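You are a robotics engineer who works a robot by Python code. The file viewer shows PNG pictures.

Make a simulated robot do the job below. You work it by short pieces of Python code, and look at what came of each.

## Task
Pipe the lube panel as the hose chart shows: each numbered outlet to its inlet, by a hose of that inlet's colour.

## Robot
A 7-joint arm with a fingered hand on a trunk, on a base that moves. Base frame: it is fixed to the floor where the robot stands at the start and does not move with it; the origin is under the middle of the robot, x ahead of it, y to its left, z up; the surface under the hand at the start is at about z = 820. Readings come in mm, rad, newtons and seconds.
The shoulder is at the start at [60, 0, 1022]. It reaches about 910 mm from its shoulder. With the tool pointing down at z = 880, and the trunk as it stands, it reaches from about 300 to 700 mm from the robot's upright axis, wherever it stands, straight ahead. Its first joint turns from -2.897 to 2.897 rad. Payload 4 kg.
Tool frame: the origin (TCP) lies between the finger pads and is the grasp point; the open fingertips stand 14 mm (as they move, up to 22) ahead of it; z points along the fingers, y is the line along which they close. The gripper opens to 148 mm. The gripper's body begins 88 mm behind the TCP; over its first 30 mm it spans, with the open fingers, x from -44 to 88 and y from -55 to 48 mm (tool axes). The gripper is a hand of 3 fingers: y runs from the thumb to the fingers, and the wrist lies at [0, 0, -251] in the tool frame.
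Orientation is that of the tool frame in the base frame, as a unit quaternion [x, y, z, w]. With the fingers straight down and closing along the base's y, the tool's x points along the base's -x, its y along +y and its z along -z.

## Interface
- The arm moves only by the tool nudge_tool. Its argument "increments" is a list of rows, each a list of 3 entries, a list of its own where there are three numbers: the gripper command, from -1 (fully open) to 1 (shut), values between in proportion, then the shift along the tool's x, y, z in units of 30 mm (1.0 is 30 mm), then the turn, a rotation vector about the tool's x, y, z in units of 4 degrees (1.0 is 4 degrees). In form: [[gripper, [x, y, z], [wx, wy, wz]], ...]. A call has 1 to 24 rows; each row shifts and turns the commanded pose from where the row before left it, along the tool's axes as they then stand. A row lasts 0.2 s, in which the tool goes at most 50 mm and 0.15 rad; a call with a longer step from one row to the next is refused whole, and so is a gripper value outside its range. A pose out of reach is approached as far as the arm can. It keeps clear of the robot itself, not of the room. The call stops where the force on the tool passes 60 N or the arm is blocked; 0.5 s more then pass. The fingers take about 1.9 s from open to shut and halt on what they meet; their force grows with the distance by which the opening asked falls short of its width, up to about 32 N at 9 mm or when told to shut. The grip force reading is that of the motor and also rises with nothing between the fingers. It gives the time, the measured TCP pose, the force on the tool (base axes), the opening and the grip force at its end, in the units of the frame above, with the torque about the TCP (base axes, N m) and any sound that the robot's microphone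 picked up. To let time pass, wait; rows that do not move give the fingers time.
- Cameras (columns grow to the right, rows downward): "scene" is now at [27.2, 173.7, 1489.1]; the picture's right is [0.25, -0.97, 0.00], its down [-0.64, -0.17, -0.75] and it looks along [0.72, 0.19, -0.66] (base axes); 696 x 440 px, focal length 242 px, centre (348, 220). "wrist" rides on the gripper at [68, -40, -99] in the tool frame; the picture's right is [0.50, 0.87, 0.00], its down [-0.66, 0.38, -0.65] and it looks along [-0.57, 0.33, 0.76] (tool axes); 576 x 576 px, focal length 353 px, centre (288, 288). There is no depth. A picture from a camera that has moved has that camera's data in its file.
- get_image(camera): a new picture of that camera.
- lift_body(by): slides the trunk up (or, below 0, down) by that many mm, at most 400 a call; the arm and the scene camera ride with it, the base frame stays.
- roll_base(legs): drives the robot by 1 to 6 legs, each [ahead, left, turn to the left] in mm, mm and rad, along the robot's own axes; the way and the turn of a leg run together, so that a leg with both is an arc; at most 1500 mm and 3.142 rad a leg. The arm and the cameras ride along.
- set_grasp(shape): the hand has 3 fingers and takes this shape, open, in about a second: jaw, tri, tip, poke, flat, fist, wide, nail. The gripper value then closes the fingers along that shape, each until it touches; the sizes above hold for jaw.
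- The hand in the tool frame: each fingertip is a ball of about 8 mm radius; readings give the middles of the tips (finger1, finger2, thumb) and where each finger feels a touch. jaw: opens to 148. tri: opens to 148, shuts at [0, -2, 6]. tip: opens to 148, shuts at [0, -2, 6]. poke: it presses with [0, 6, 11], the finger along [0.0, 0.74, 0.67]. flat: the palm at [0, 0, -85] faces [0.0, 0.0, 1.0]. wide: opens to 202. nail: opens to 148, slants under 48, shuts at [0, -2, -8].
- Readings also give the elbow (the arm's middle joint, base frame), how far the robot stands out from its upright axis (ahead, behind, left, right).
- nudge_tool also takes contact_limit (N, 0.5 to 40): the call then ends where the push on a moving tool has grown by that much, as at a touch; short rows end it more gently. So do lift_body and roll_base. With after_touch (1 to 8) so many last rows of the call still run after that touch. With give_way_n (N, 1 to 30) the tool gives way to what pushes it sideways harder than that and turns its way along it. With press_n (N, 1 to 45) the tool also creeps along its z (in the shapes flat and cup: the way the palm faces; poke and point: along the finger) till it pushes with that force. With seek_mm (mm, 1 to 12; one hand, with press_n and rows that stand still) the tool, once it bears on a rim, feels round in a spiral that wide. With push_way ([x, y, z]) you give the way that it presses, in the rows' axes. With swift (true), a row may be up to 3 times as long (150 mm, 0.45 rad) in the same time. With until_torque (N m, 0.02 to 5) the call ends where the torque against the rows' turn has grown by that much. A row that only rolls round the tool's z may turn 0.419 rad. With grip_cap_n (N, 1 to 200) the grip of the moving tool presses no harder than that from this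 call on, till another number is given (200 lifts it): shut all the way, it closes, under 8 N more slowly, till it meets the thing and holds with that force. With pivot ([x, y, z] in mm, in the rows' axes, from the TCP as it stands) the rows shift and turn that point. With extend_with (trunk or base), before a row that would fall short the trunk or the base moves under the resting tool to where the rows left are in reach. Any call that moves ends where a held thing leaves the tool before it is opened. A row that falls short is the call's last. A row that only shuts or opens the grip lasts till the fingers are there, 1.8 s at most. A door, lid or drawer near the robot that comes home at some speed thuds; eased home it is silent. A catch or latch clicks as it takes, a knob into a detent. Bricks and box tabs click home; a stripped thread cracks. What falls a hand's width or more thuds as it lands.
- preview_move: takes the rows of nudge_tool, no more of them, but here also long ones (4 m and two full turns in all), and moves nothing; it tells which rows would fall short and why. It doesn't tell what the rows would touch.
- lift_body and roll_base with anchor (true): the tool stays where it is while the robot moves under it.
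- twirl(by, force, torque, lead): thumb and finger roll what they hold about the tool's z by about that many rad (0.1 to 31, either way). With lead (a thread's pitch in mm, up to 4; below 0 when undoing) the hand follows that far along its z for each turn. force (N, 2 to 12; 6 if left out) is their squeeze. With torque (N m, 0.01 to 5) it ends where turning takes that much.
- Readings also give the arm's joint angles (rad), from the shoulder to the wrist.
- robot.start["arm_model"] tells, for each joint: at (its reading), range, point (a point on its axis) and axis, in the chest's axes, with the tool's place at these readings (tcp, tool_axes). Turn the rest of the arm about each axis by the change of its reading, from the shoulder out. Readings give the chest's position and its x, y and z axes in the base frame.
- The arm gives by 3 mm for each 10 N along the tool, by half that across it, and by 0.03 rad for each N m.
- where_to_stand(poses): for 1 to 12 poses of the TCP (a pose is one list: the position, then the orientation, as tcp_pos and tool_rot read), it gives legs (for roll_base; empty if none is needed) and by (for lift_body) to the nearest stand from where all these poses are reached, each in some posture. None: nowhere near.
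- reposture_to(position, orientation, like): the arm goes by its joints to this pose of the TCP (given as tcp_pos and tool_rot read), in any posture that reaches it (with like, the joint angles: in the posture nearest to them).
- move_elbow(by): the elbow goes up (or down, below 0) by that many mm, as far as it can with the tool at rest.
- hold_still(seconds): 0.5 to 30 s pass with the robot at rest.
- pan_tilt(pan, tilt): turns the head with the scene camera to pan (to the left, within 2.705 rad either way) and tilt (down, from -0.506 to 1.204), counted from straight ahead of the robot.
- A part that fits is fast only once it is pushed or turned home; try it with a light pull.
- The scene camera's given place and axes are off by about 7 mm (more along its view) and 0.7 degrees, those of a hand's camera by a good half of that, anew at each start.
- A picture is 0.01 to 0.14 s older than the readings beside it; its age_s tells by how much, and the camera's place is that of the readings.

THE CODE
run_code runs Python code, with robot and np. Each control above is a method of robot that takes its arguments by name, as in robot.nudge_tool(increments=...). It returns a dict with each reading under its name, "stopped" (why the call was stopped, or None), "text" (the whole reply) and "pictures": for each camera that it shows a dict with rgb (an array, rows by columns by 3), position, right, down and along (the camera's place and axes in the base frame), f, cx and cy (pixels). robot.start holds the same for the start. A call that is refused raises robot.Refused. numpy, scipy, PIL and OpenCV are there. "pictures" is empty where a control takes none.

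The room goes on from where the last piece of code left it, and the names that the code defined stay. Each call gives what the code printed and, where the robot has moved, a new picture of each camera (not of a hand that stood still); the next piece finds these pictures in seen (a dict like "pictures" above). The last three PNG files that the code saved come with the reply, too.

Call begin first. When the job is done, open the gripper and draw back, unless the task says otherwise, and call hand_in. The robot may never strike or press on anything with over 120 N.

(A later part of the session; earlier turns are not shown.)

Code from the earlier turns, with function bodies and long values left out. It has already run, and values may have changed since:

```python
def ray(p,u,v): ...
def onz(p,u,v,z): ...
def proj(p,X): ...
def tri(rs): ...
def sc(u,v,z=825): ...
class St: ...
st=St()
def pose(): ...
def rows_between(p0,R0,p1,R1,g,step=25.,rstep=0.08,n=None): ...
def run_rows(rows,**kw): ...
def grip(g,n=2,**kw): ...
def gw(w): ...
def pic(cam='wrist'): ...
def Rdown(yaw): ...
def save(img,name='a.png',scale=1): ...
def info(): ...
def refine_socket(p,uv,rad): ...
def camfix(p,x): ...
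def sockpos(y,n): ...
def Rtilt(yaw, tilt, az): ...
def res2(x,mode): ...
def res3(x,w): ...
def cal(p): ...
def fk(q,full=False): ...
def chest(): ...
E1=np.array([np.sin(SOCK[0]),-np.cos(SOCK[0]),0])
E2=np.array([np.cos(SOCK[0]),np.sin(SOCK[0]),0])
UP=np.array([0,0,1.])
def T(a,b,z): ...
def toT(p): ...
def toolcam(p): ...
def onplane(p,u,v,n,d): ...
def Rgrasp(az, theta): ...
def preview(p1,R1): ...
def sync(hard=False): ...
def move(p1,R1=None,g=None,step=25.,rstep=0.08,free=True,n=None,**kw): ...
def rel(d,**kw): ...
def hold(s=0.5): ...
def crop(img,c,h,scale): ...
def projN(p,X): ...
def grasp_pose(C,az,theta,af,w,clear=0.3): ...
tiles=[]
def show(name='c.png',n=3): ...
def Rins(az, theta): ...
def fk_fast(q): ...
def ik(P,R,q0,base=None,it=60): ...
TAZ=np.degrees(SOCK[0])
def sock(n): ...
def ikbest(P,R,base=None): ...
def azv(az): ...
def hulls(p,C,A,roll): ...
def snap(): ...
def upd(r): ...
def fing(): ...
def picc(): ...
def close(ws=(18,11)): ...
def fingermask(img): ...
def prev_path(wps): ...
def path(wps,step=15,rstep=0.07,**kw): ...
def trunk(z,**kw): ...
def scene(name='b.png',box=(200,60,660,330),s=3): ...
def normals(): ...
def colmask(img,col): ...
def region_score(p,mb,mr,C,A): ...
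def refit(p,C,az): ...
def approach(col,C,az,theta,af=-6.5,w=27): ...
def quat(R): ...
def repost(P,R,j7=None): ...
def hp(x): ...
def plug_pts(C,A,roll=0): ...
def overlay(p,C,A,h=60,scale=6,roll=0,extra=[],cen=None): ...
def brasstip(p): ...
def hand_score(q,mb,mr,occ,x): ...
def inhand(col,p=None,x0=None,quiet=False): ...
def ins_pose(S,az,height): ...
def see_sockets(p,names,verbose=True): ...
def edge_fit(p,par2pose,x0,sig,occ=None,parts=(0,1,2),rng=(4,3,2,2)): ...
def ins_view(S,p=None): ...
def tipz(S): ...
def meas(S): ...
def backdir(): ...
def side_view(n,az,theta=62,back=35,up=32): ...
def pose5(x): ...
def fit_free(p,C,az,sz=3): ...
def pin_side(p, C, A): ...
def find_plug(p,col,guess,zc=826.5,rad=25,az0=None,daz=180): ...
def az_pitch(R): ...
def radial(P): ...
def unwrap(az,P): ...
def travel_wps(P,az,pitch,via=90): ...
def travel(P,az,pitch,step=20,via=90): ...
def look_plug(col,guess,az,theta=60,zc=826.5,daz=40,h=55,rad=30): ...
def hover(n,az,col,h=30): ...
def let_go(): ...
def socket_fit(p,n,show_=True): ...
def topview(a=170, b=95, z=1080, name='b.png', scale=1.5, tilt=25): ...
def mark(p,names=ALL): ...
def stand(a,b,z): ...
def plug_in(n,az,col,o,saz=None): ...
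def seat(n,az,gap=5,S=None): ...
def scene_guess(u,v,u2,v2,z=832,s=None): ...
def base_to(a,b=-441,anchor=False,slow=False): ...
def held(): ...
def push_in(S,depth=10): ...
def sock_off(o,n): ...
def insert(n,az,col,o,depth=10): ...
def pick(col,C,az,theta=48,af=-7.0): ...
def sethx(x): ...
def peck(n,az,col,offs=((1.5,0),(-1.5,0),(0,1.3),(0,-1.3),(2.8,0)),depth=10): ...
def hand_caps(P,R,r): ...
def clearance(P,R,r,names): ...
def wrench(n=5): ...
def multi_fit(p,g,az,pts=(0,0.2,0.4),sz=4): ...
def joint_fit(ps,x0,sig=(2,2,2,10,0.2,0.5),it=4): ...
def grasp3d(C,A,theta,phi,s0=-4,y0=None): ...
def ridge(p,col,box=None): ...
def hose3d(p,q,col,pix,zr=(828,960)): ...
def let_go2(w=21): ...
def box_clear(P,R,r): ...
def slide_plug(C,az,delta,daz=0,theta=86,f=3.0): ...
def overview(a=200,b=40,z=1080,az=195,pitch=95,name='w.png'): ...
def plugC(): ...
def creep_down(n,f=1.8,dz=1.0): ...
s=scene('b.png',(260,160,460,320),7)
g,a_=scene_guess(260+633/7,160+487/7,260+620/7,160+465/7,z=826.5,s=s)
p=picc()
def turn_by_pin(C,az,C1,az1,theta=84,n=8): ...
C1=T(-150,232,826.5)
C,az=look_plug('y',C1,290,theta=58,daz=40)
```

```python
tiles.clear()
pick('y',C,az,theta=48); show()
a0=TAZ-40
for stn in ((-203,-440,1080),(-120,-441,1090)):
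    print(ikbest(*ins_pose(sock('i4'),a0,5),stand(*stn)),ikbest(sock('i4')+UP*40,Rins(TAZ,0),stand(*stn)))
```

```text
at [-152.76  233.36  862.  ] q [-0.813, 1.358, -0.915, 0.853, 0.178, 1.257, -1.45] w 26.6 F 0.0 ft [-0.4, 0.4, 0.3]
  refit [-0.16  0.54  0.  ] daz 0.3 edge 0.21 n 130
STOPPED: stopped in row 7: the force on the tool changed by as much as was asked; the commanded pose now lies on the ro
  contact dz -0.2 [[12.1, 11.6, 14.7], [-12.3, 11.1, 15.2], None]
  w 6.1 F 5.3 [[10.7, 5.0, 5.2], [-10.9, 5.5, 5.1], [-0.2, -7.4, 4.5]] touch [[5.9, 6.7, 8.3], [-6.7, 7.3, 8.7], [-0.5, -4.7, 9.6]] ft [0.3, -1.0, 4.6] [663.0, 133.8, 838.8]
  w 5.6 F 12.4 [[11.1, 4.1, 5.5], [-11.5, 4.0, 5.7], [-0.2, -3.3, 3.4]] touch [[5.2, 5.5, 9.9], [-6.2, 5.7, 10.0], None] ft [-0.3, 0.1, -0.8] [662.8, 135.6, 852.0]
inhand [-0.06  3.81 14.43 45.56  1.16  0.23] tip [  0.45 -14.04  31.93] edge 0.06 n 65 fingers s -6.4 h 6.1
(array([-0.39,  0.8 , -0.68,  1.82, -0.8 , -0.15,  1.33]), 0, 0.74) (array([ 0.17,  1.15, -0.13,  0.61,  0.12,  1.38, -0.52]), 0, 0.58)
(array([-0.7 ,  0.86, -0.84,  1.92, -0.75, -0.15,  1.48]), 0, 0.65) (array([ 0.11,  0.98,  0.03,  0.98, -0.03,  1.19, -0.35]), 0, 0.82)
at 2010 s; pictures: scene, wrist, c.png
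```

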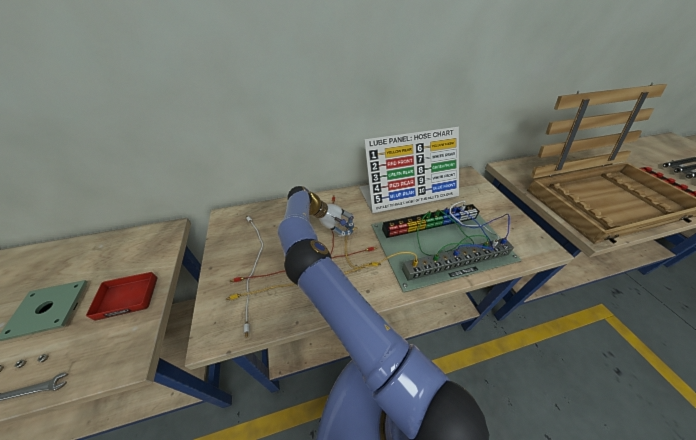

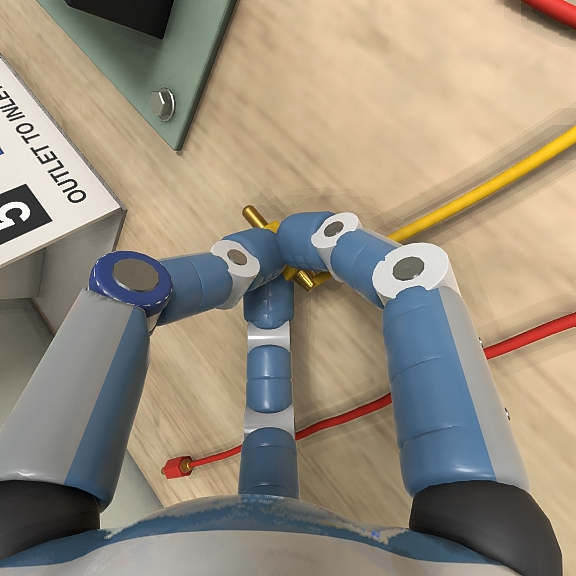

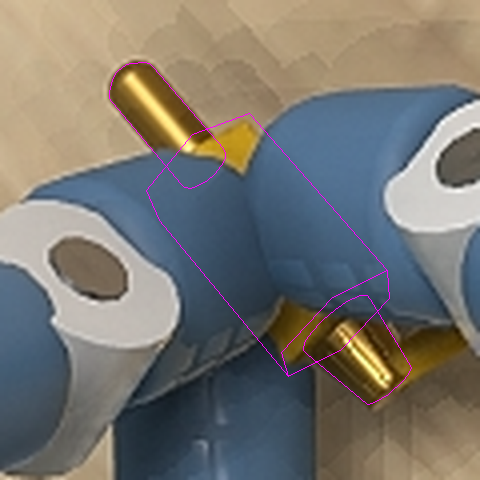

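```python
tiles.clear()
path([(st.cp+UP*60,st.cR),(T(-110,190,990),Rgrasp(275,70)),(T(-30,140,1010),Rgrasp(235,90)),(T(80,120,1010),Rgrasp(195,100))],step=12,rstep=0.06); held()
path([(T(215,125,1000),Rgrasp(175,110))],step=12,rstep=0.06); held(); hold(); s1=pic('scene')
path([(T(150,170,985),Rgrasp(160,125))],step=8,rstep=0.06); held(); hold(); sync(); inhand('y',x0=st.hx); pa=picc()
o=hover('i4',a0,'y',h=38); pb=picc(); fing(); show()
s=scene('b.png',(330,160,530,320),7)
```

```text
at [  80.25  119.97 1009.96] q [-0.319, 0.782, -0.99, 1.361, 0.799, 1.237, -0.986] w 5.6 F 11.9 ft [0.0, -0.2, -0.6]
at [215.1  124.98 999.72] q [-0.044, 0.906, -0.963, 1.199, 0.984, 1.134, -0.843] w 5.6 F 12.0 ft [0.3, 0.1, -0.6]
at [149.89 169.89 984.86] q [-0.396, 0.817, -1.009, 1.592, 1.155, 0.634, -0.709] w 5.6 F 12.0 ft [-0.1, -0.1, -0.2]
inhand [-0.31  4.22 14.47 47.34  1.29  0.3 ] tip [  0.25 -14.16  31.4 ] edge 0.23 n 66 fingers s -6.1 h 6.9
at [104.75 179.99 938.5 ] q [-0.569, 0.838, -0.925, 1.848, 1.988, 0.255, -1.372] w 5.5 F 11.9 ft [-1.0, -0.4, 0.7]
inhand [-0.45  4.47 14.76 47.76  1.39  0.02] tip [  0.15 -14.03  31.56] edge 0.22 n 67 fingers s -6.0 h 7.3
  shift [-0.14  0.25  0.29  0.42]
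sockets {'i3': [1.5, -0.5], 'i4': [1.5, -0.5]}
  w 5.5 F 11.6 [[9.7, 4.0, 4.9], [-11.5, 4.0, 5.7], [-0.2, -3.3, 3.4]] touch [[6.0, 5.5, 9.8], [-5.6, 4.9, 11.0], None] ft [-0.9, -0.7, 1.0] [679.7, -128.0, 938.1]
at 2031 s; pictures: scene, wrist, c.png, b.png
```

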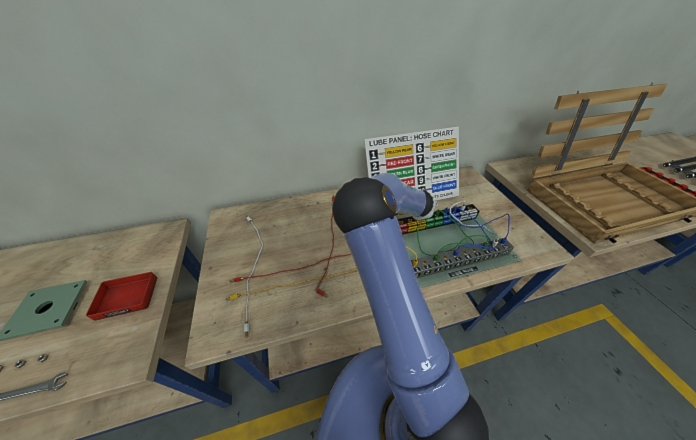

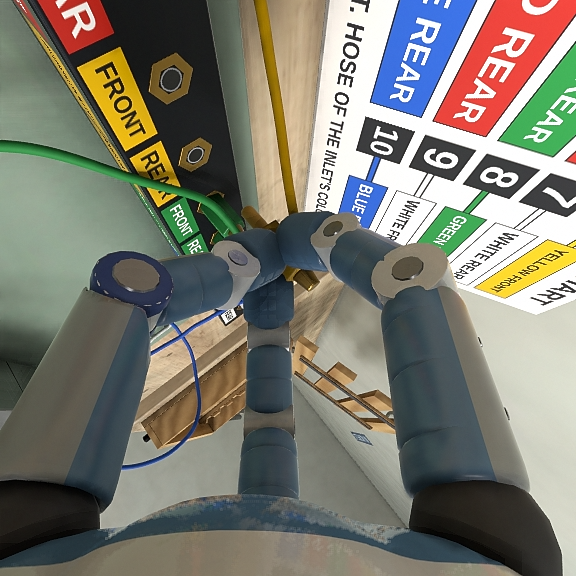

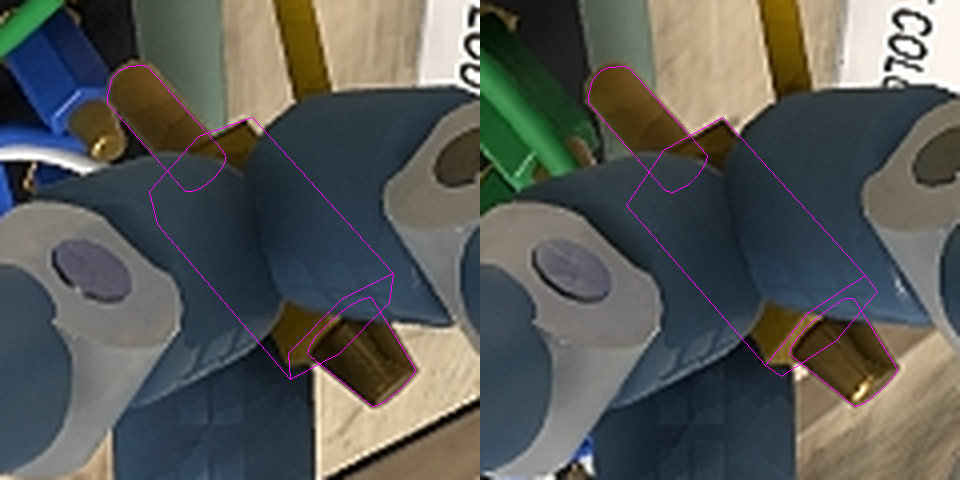

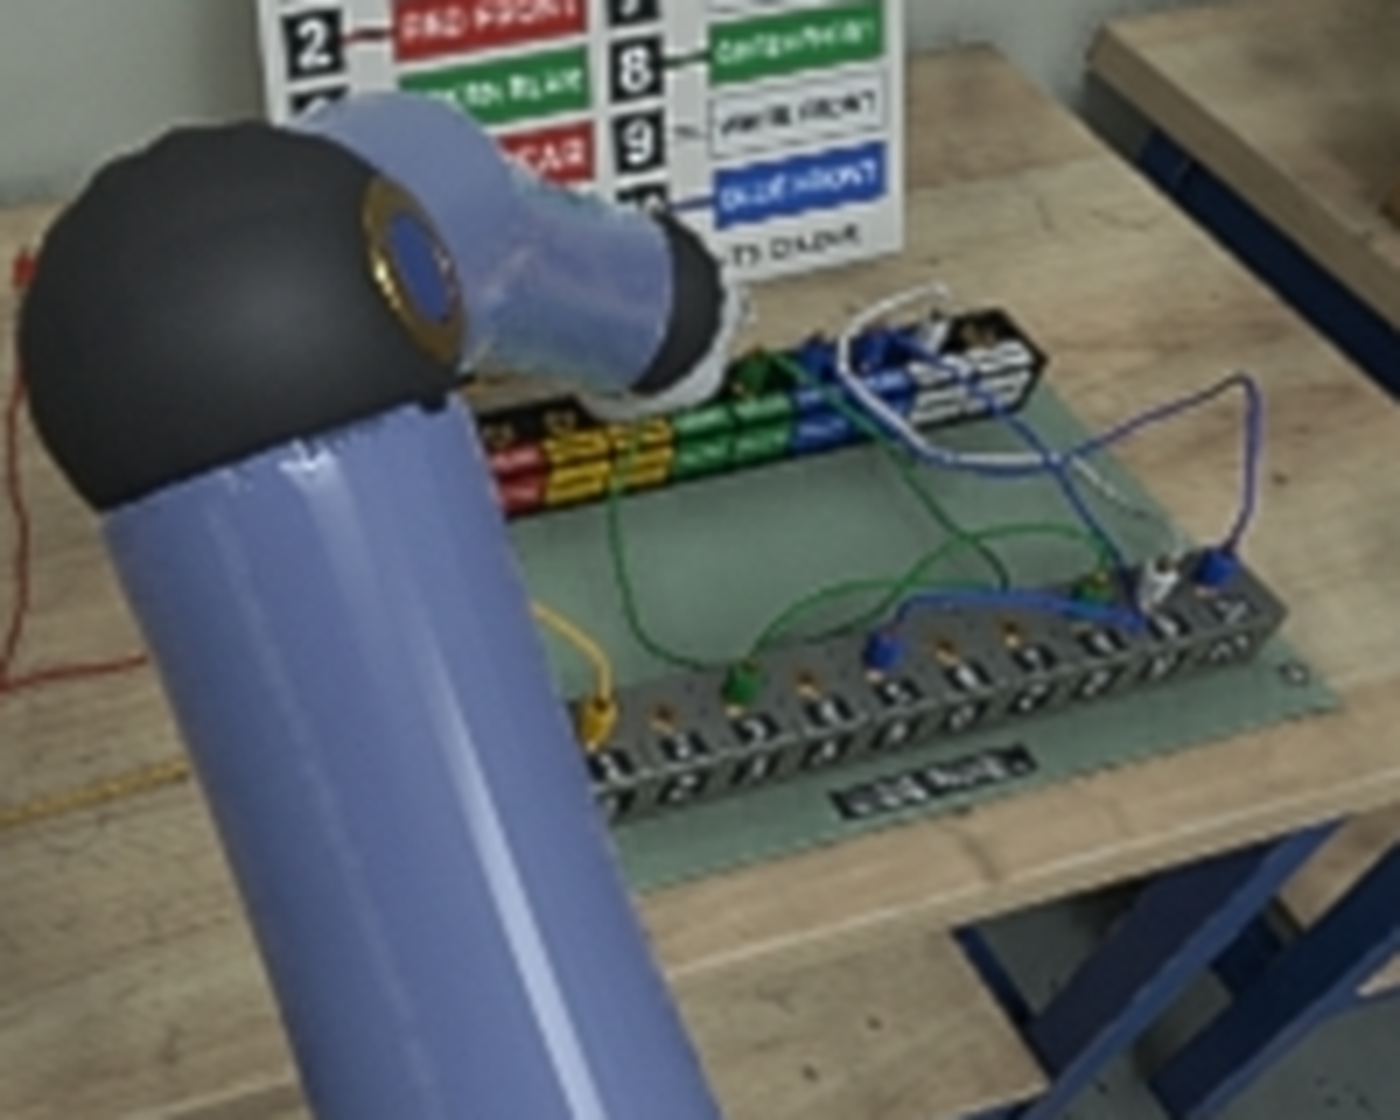

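```python
tiles.clear()
S=sock('i4')+sock_off(o,'i4'); st.S=S
P,R=ins_pose(S+E2*4,a0,14); move(P,R,step=4); P,R=ins_pose(S,a0,9); move(P,R,step=3); hold(); sync(); inhand('y',x0=st.hx); ins_view(S); fing(); show()
```

```text
inhand [-0.32  4.11 15.24 46.42  1.08  0.33] tip [  0.15 -14.    32.47] edge 0.26 n 67 fingers s -6.8 h 7.3
  w 5.5 F 11.3 [[9.7, 4.0, 4.9], [-11.5, 4.0, 5.7], [-0.2, -3.3, 3.4]] touch [[5.5, 5.2, 8.5], [-6.7, 5.2, 9.9], None] ft [-0.1, -0.7, -0.1] [680.1, -129.7, 911.5]
at 2034 s; pictures: scene, wrist, c.png
```

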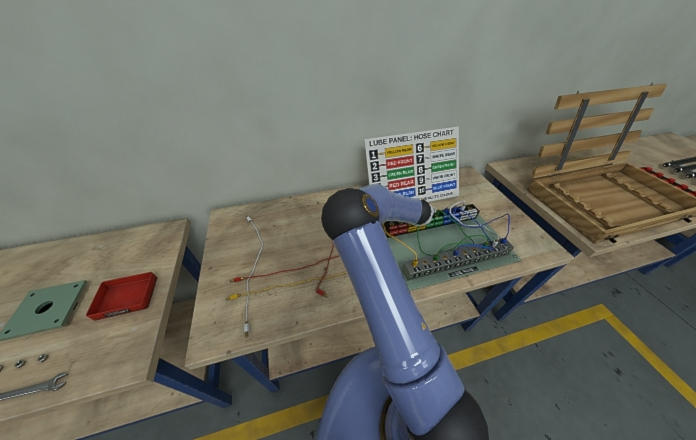

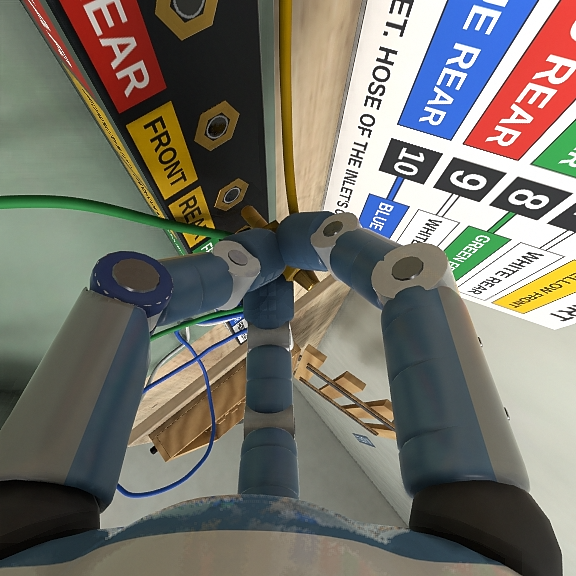

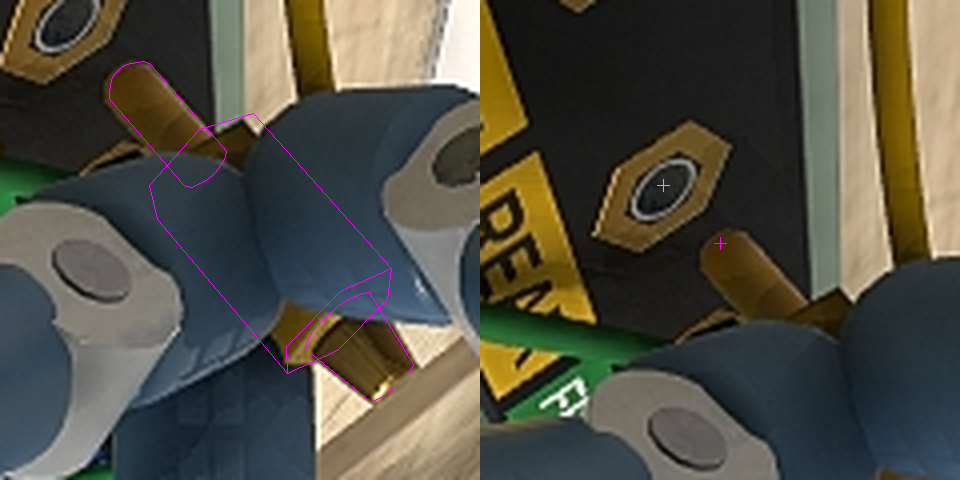

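```python
tiles.clear()
sethx([-0.4,4.3,14.9,47.2,1.25,0.1])
P,R=ins_pose(S,a0,2); move(P,R,step=3); hold(); sync(); ins_view(S)
d,F=push_in(S,10); fing(); ins_view(S)
if d>=7: let_go(); seat('i4',TAZ)
show()
```

```text
-1.1/-0.2;  1.6/-0.4;  2.7/1.4;  5.0/3.2;  6.2/3.1;  8.2/3.6;  9.7/6.0;  10.1/6.9;[-0.44, -0.26, 6.92]
  w 5.5 F 12.3 [[10.9, 4.7, 5.5], [-10.5, 5.2, 5.6], [-0.3, -2.4, 3.3]] touch [[4.6, 5.6, 9.2], [-5.3, 7.4, 10.5], None] ft [0.4, 0.2, 6.9] [680.9, -130.0, 890.7]
at [114.71 189.34 944.03] q [0.012, 1.206, -0.84, 0.552, 0.768, 1.548, -0.679] w 27.2 F 0.1 ft [-0.4, -0.5, -0.4]
  >> heard: snap
  seat i4 42.9/5 42.7/8 40.9/9 40.5/11 37.3/9* 37.6/10 37.6/13 37.4/17 37.2/19 37.0/21 [1.47, 0.17, 21.49] w 6.7 tips z 4.0
at 2071 s; pictures: scene, wrist, c.png
```

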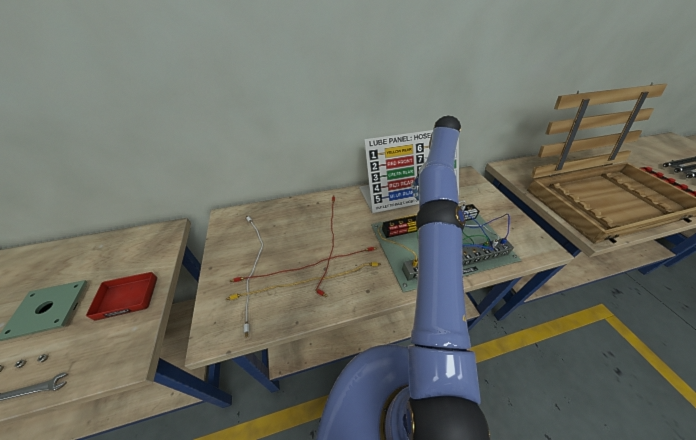

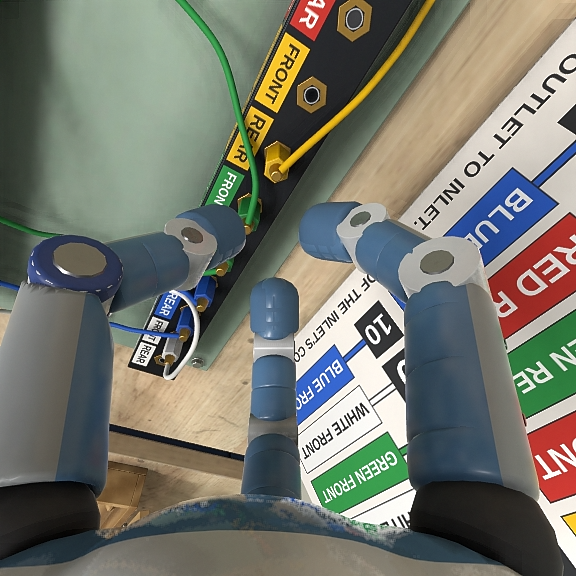

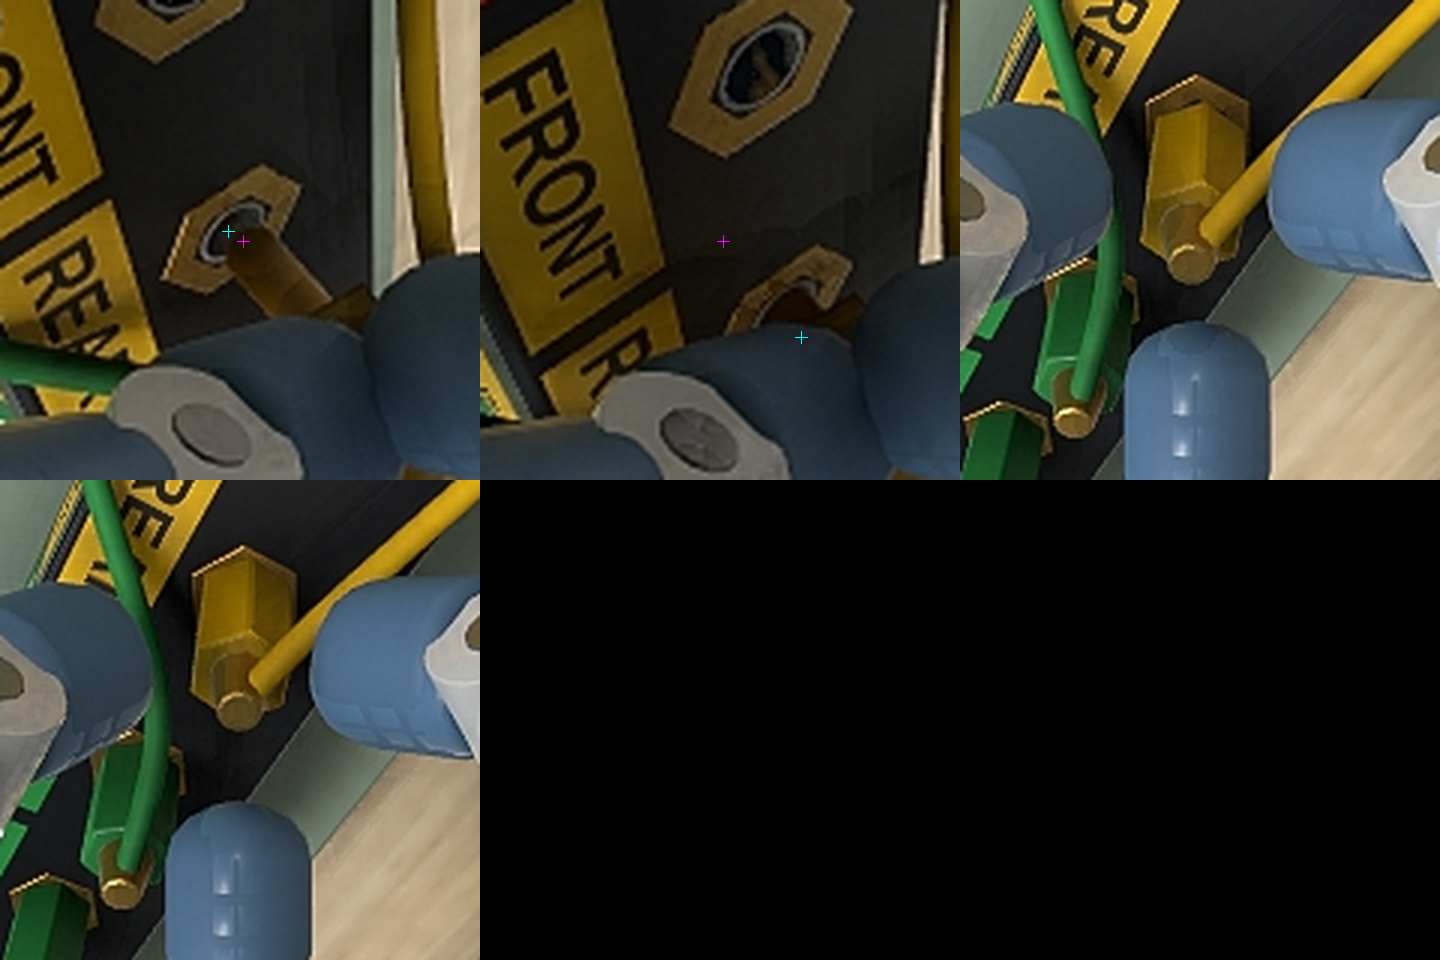

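```python
tiles.clear()
move(st.cp+UP*40-E2*40,step=15)
pv1=overview(40,70,1030)
base_to(-400,-441); trunk(1060)
s=scene('b.png',(240,150,620,350),4)
```

```text
at [  40.19   69.73 1030.08] q [-0.456, 0.607, -0.993, 1.548, 0.599, 1.218, -0.899] w 24.2 F 0.0 ft [-0.4, -0.2, 0.1]
base [-400.54 -438.3 ] -0.005 tcp [-156.3    68.67 1031.5 ] q [-0.452, 0.611, -0.991, 1.543, 0.597, 1.223, -0.897]
at 2080 s; pictures: scene, wrist, w.png, b.png
```

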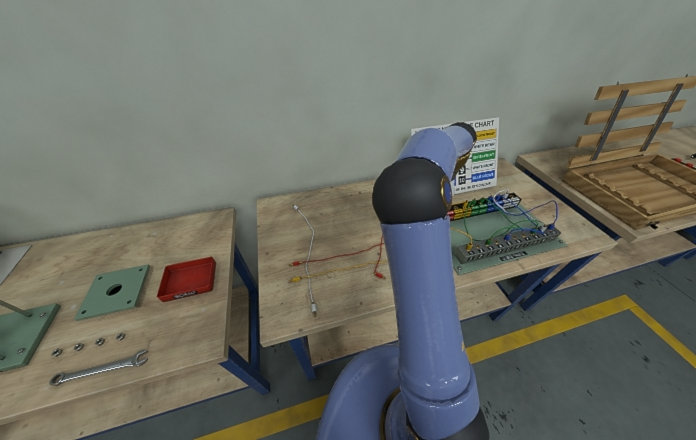

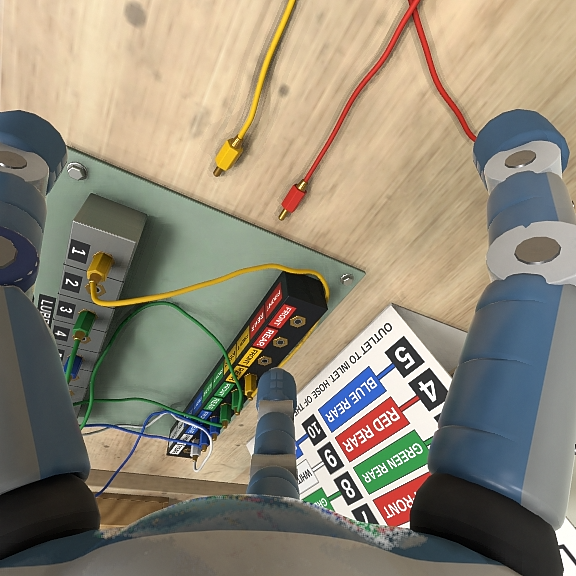

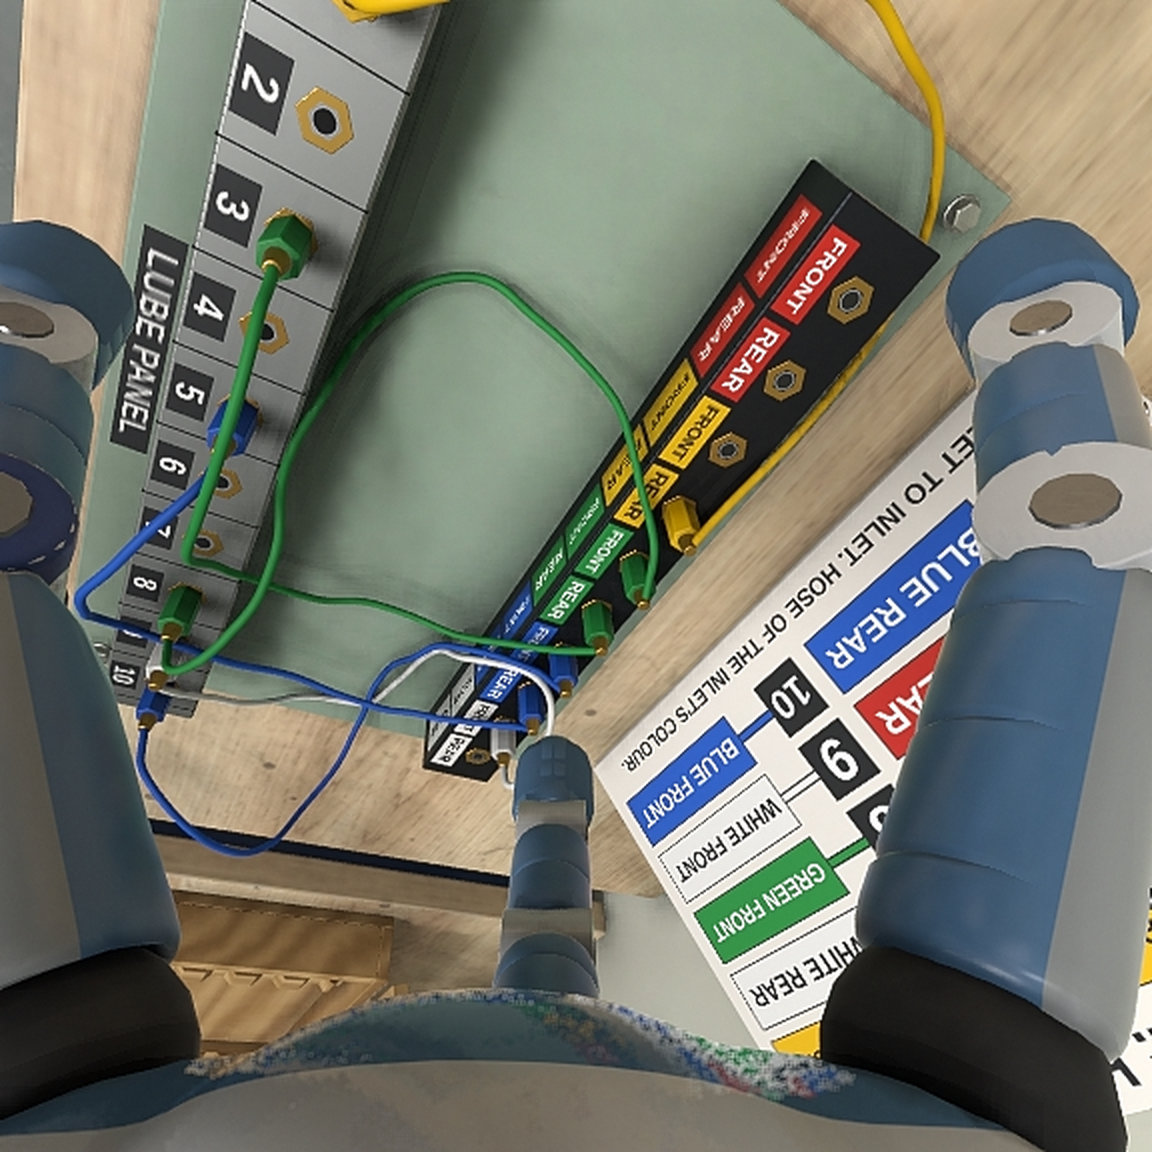

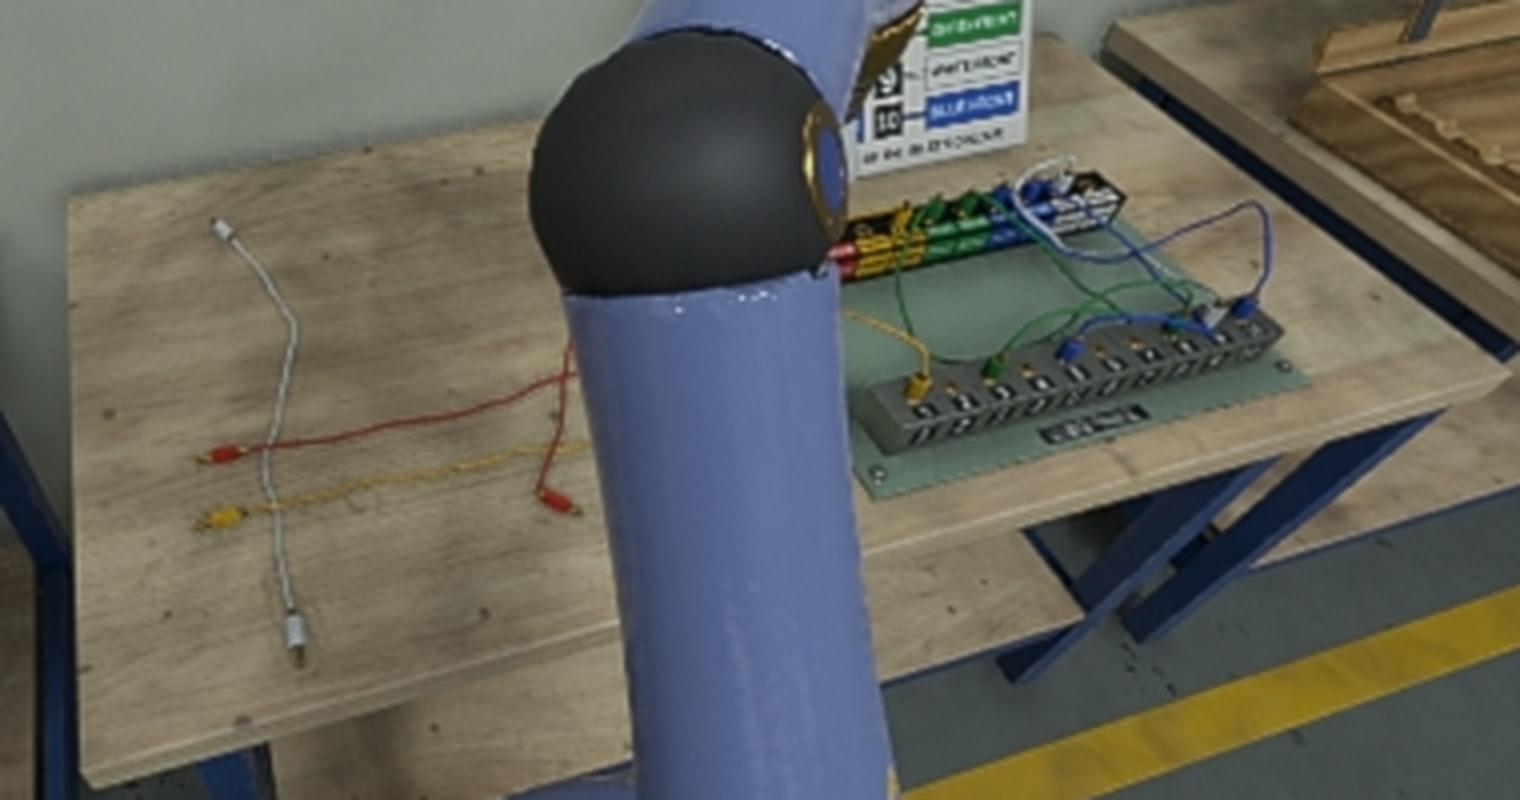

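```python
tiles.clear()
g,a_=scene_guess(240+222/4,150+455/4,240+250/4,150+450/4,z=826.5,s=s)
g=g+E1*10
grip(gw(60),n=1); base_to(-520,-441)
print(ikbest(*grasp_pose(g,a_,48,-7,24)))
C,az=look_plug('r',g,a_,theta=58,daz=40); p6=picc(); save(p6['rgb'],'w.png',2); show()
```

```text
guess [-583.48  125.33  826.5 ] 102.23524288810448
base [-521.21 -442.58] 0.002 tcp [-280.1    66.19 1011.1 ] q [-0.454, 0.609, -0.99, 1.545, 0.597, 1.22, -0.895]
(array([0.13, 0.87, 0.27, 1.61, 0.67, 0.92, 0.94]), 0, 0.95)
at [-565.7   124.72 1020.  ] q [-0.925, 0.775, -1.175, 1.464, 1.025, 1.546, 1.044] w 60.3 F 0.1 ft [0.1, -0.3, 0.2]
at [-565.21  124.77  881.52] q [-0.745, 0.96, -0.955, 1.628, 1.312, 1.438, 0.728] w 60.3 F 0.0 ft [-0.3, 0.2, -0.3]
plug r T [-571.81  128.24  826.5 ] az 102.2 score 0.89 pin 1.00/0.00 edge 0.23 n 136
at 2094 s; pictures: scene, wrist, w.png, c.png
```

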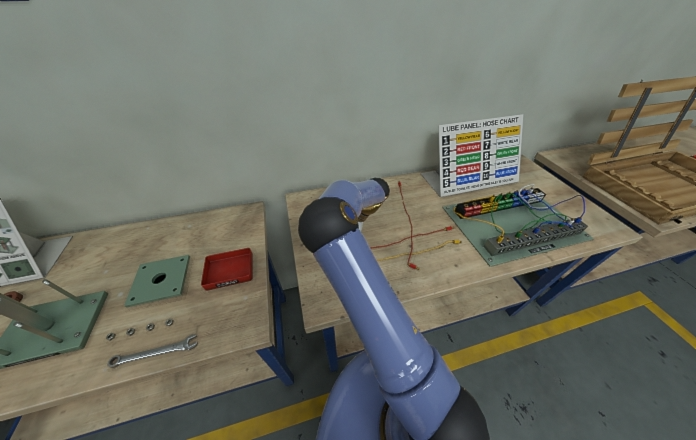

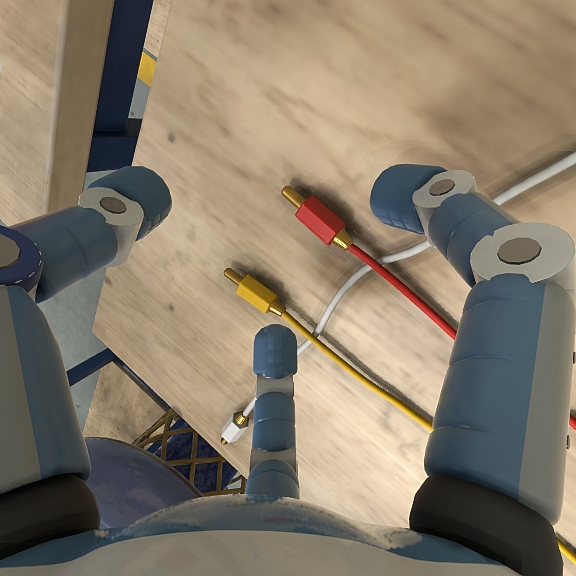

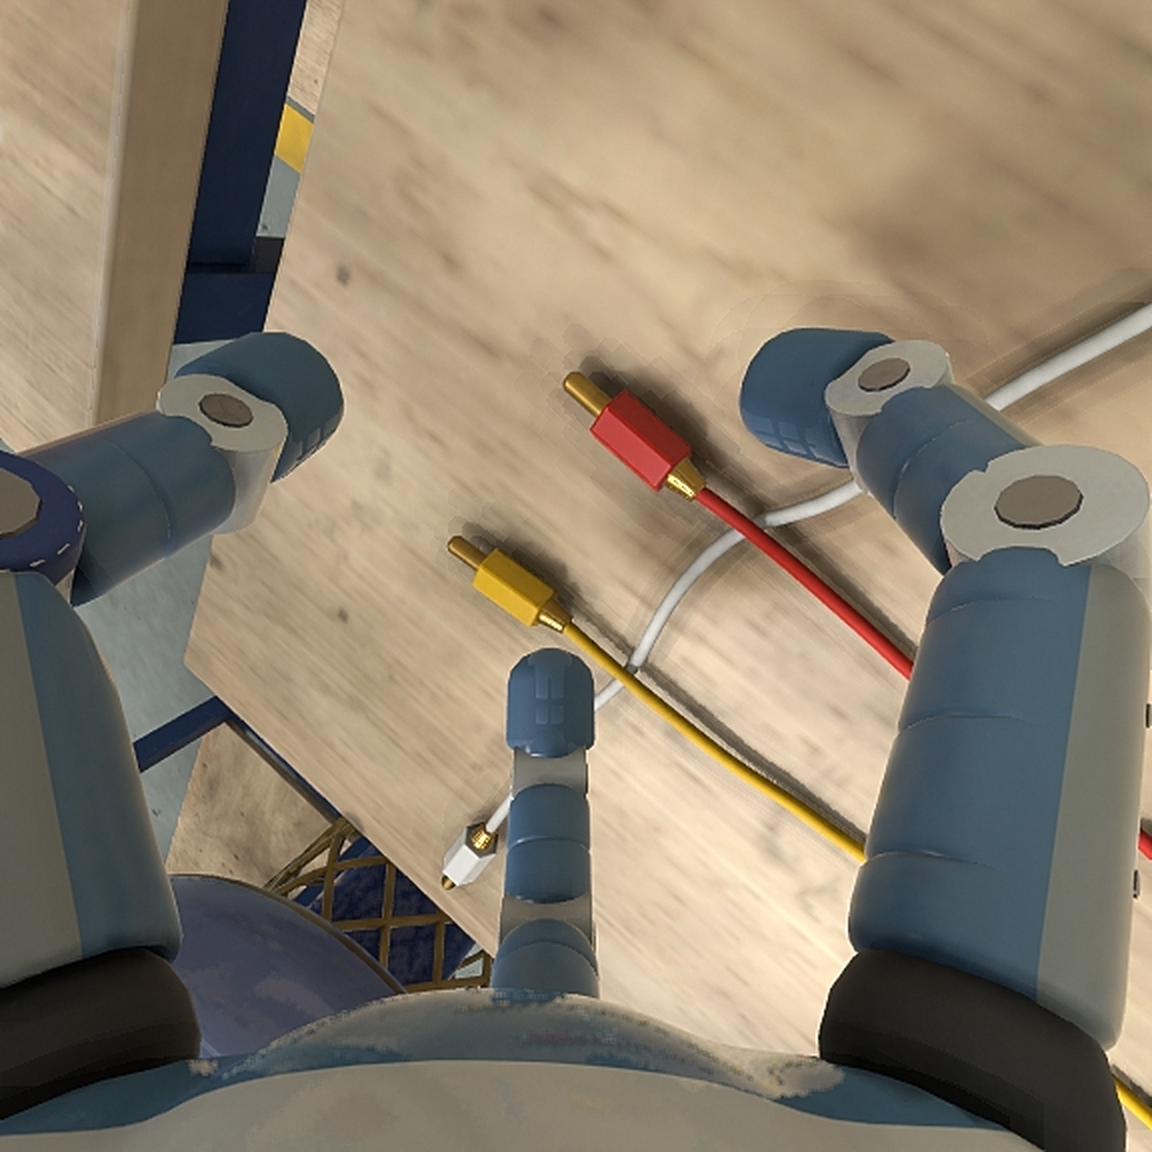

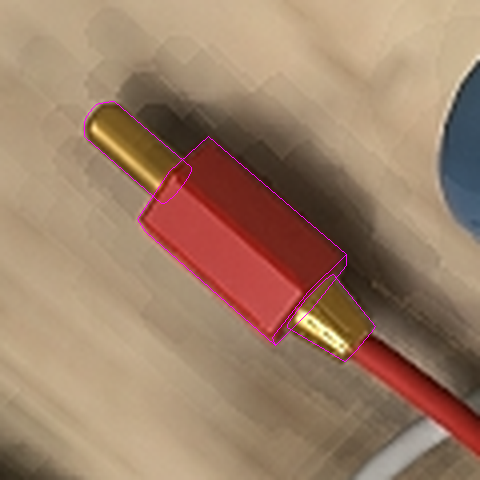

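```python
tiles.clear()
pick('r',C,az,theta=48)
path([(st.cp+UP*50+E1*10,st.cR),(T(-470,120,1000),Rgrasp(115,65)),(T(-380,100,1080),Rgrasp(140,85))],step=12,rstep=0.06); held(); hold(); sync(); inhand('r',x0=st.hx); show()
s=scene('b.png',(280,150,620,320),4)
```

```text
at [-567.38  127.79  862.22] q [-0.613, 1.016, -0.84, 1.597, 1.403, 1.513, 0.637] w 26.2 F 0.0 ft [-0.6, 0.0, -0.1]
  refit [ 0.04 -1.16  0.  ] daz -0.8 edge 0.27 n 134
STOPPED: stopped in row 7: the force on the tool changed by as much as was asked; the commanded pose now lies on the ro
  contact dz 0.3 [[10.7, 12.9, 13.8], [-11.9, 11.9, 13.9], None]
  w 7.2 F 4.8 [[12.7, 4.8, 5.0], [-12.3, 4.5, 5.0], [0.1, -7.7, 5.3]] touch [[8.0, 6.8, 8.5], [-7.3, 6.9, 8.5], [0.3, -3.3, 10.1]] ft [1.6, 0.2, 3.2] [449.1, 504.9, 838.8]
  w 6.5 F 12.2 [[10.3, 5.3, 4.5], [-10.5, 4.4, 5.5], [0.3, -3.3, 3.5]] touch [[5.2, 5.2, 9.0], [-6.4, 5.6, 9.5], None] ft [0.0, 0.5, -0.6] [449.3, 505.9, 852.6]
inhand [-0.31  4.69 13.25 46.61 -0.46  0.02] tip [ -0.52 -13.48  30.42] edge 0.07 n 67 fingers s -5.8 h 5.9
at [-380.24  100.24 1080.08] q [-0.611, 0.737, -1.164, 1.22, 0.684, 1.658, 0.276] w 6.4 F 12.3 ft [0.6, 0.3, -1.3]
inhand [-0.07  4.72 12.95 47.11 -0.23  0.14] tip [ -0.17 -13.6   29.96] edge 0.17 n 65 fingers s -5.5 h 5.7
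at 2116 s; pictures: scene, wrist, c.png, b.png
```

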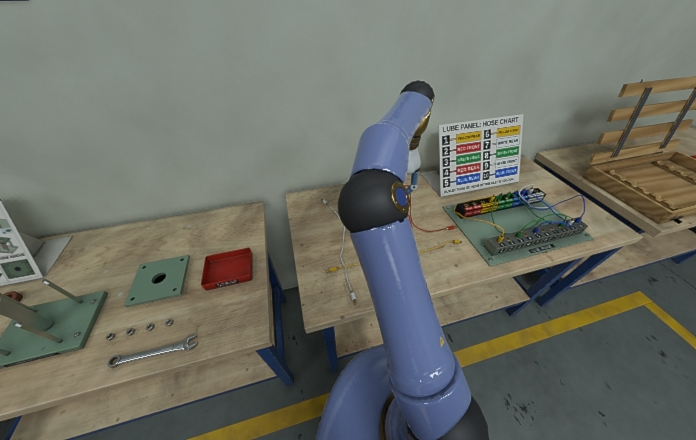

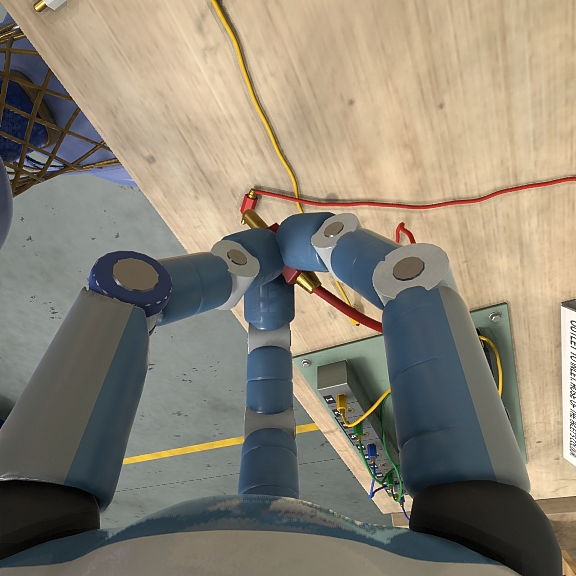

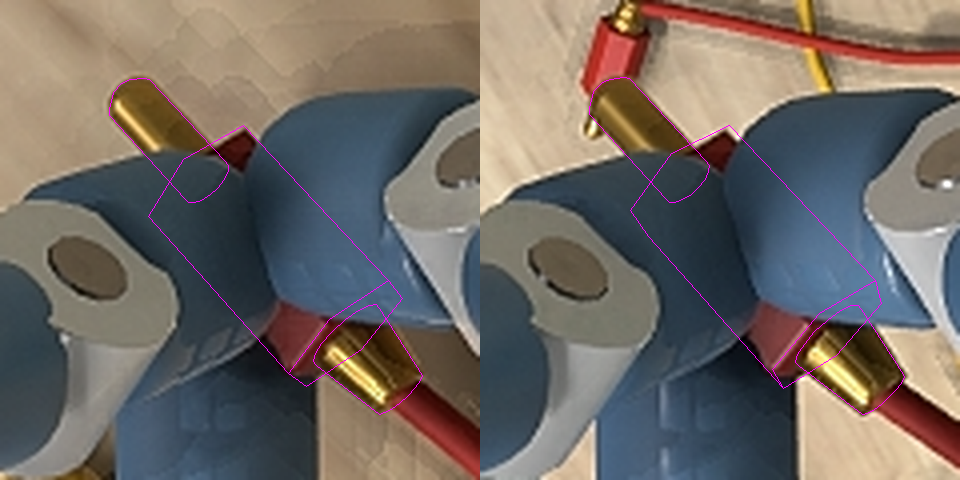

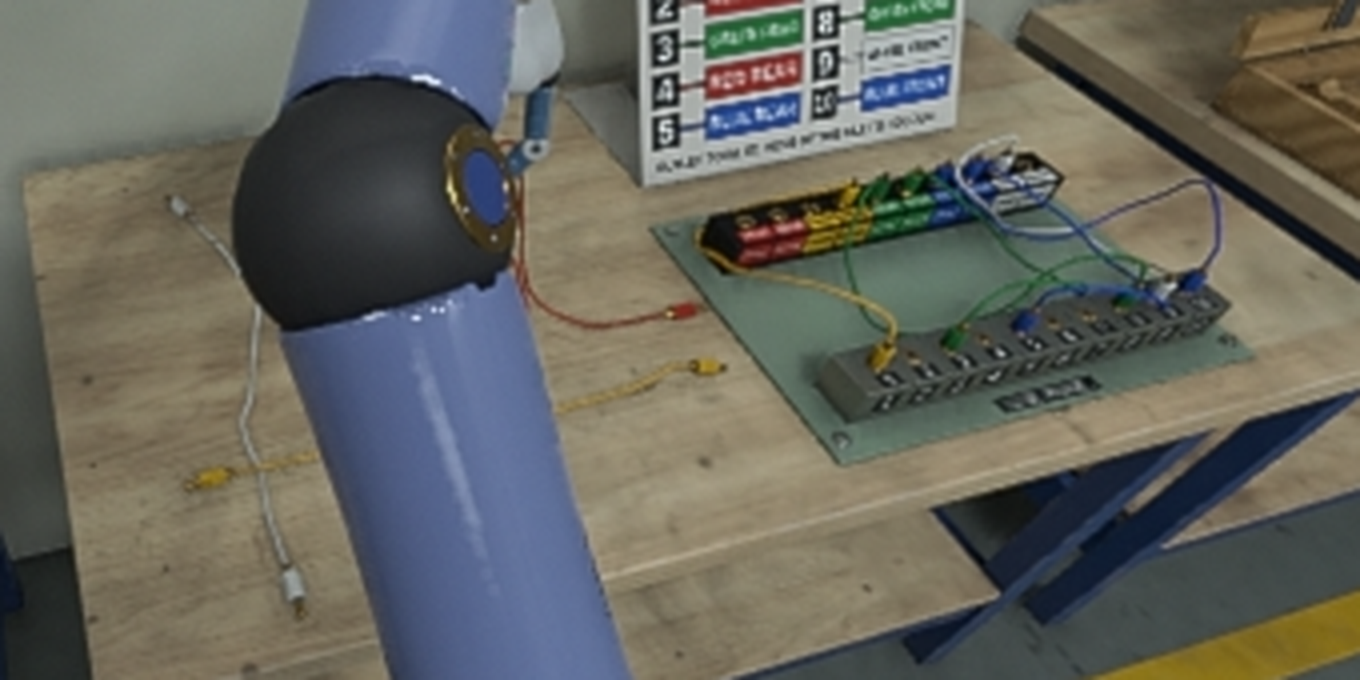

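```python
tiles.clear()
path([(T(-360,100,1130),Rgrasp(170,88))],step=12,rstep=0.06); held()
base_to(-252,-515,slow=True); held(); trunk(1050); hold(); sync(); inhand('r',x0=st.hx)
s=scene('b.png',(280,150,620,320),4)
a0=TAZ+3; P,R=ins_pose(sock('o2'),a0,0); print(clearance(P-UP*10,R,9,['o1','o3']))
path([(T(20,0,1020),Rgrasp(195,105))],step=12,rstep=0.06); held()
o=hover('o2',a0,'r'); fing(); show()
```

```text
at [-359.79   99.89 1130.08] q [-0.525, 0.681, -1.094, 1.072, 0.592, 1.728, -0.202] w 6.4 F 12.1 ft [-0.7, 0.9, -0.5]
base [-250.44 -516.22] 0.001 tcp [ -89.16   26.1  1131.1 ] q [-0.524, 0.681, -1.094, 1.072, 0.593, 1.728, -0.202]
inhand [-0.36  4.99 14.26 47.27 -1.17  0.4 ] tip [ -0.87 -13.37  31.22] edge 0.34 n 60 fingers s -6.2 h 6.9
{'o1': 12.1, 'o3': 10.3}
at [  20.69    0.18 1020.2 ] q [-0.379, 0.532, -0.967, 1.588, 0.686, 1.115, -1.011] w 6.4 F 11.6 ft [-0.7, -0.2, 0.0]
at [ 38.52 -13.81 929.81] q [0.017, 0.504, -0.653, 2.107, 1.665, 0.887, -2.204] w 6.4 F 12.3 ft [0.0, 0.2, 0.7]
inhand [-0.07  4.49 13.46 46.13  0.02  0.26] tip [ -0.06 -13.54  30.78] edge 0.18 n 63 fingers s -6.1 h 5.8
  shift [ 0.29 -0.5  -0.8  -1.14]
sockets {'o2': [0.0, 0.75]}
  w 6.4 F 12.3 [[10.3, 5.3, 4.5], [-10.5, 4.4, 5.5], [0.3, -3.3, 3.5]] touch [[4.5, 5.9, 8.8], [-7.0, 6.0, 10.2], None] ft [0.0, -0.6, -0.3] [475.8, -116.9, 929.5]
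at 2134 s; pictures: scene, wrist, b.png, c.png
```

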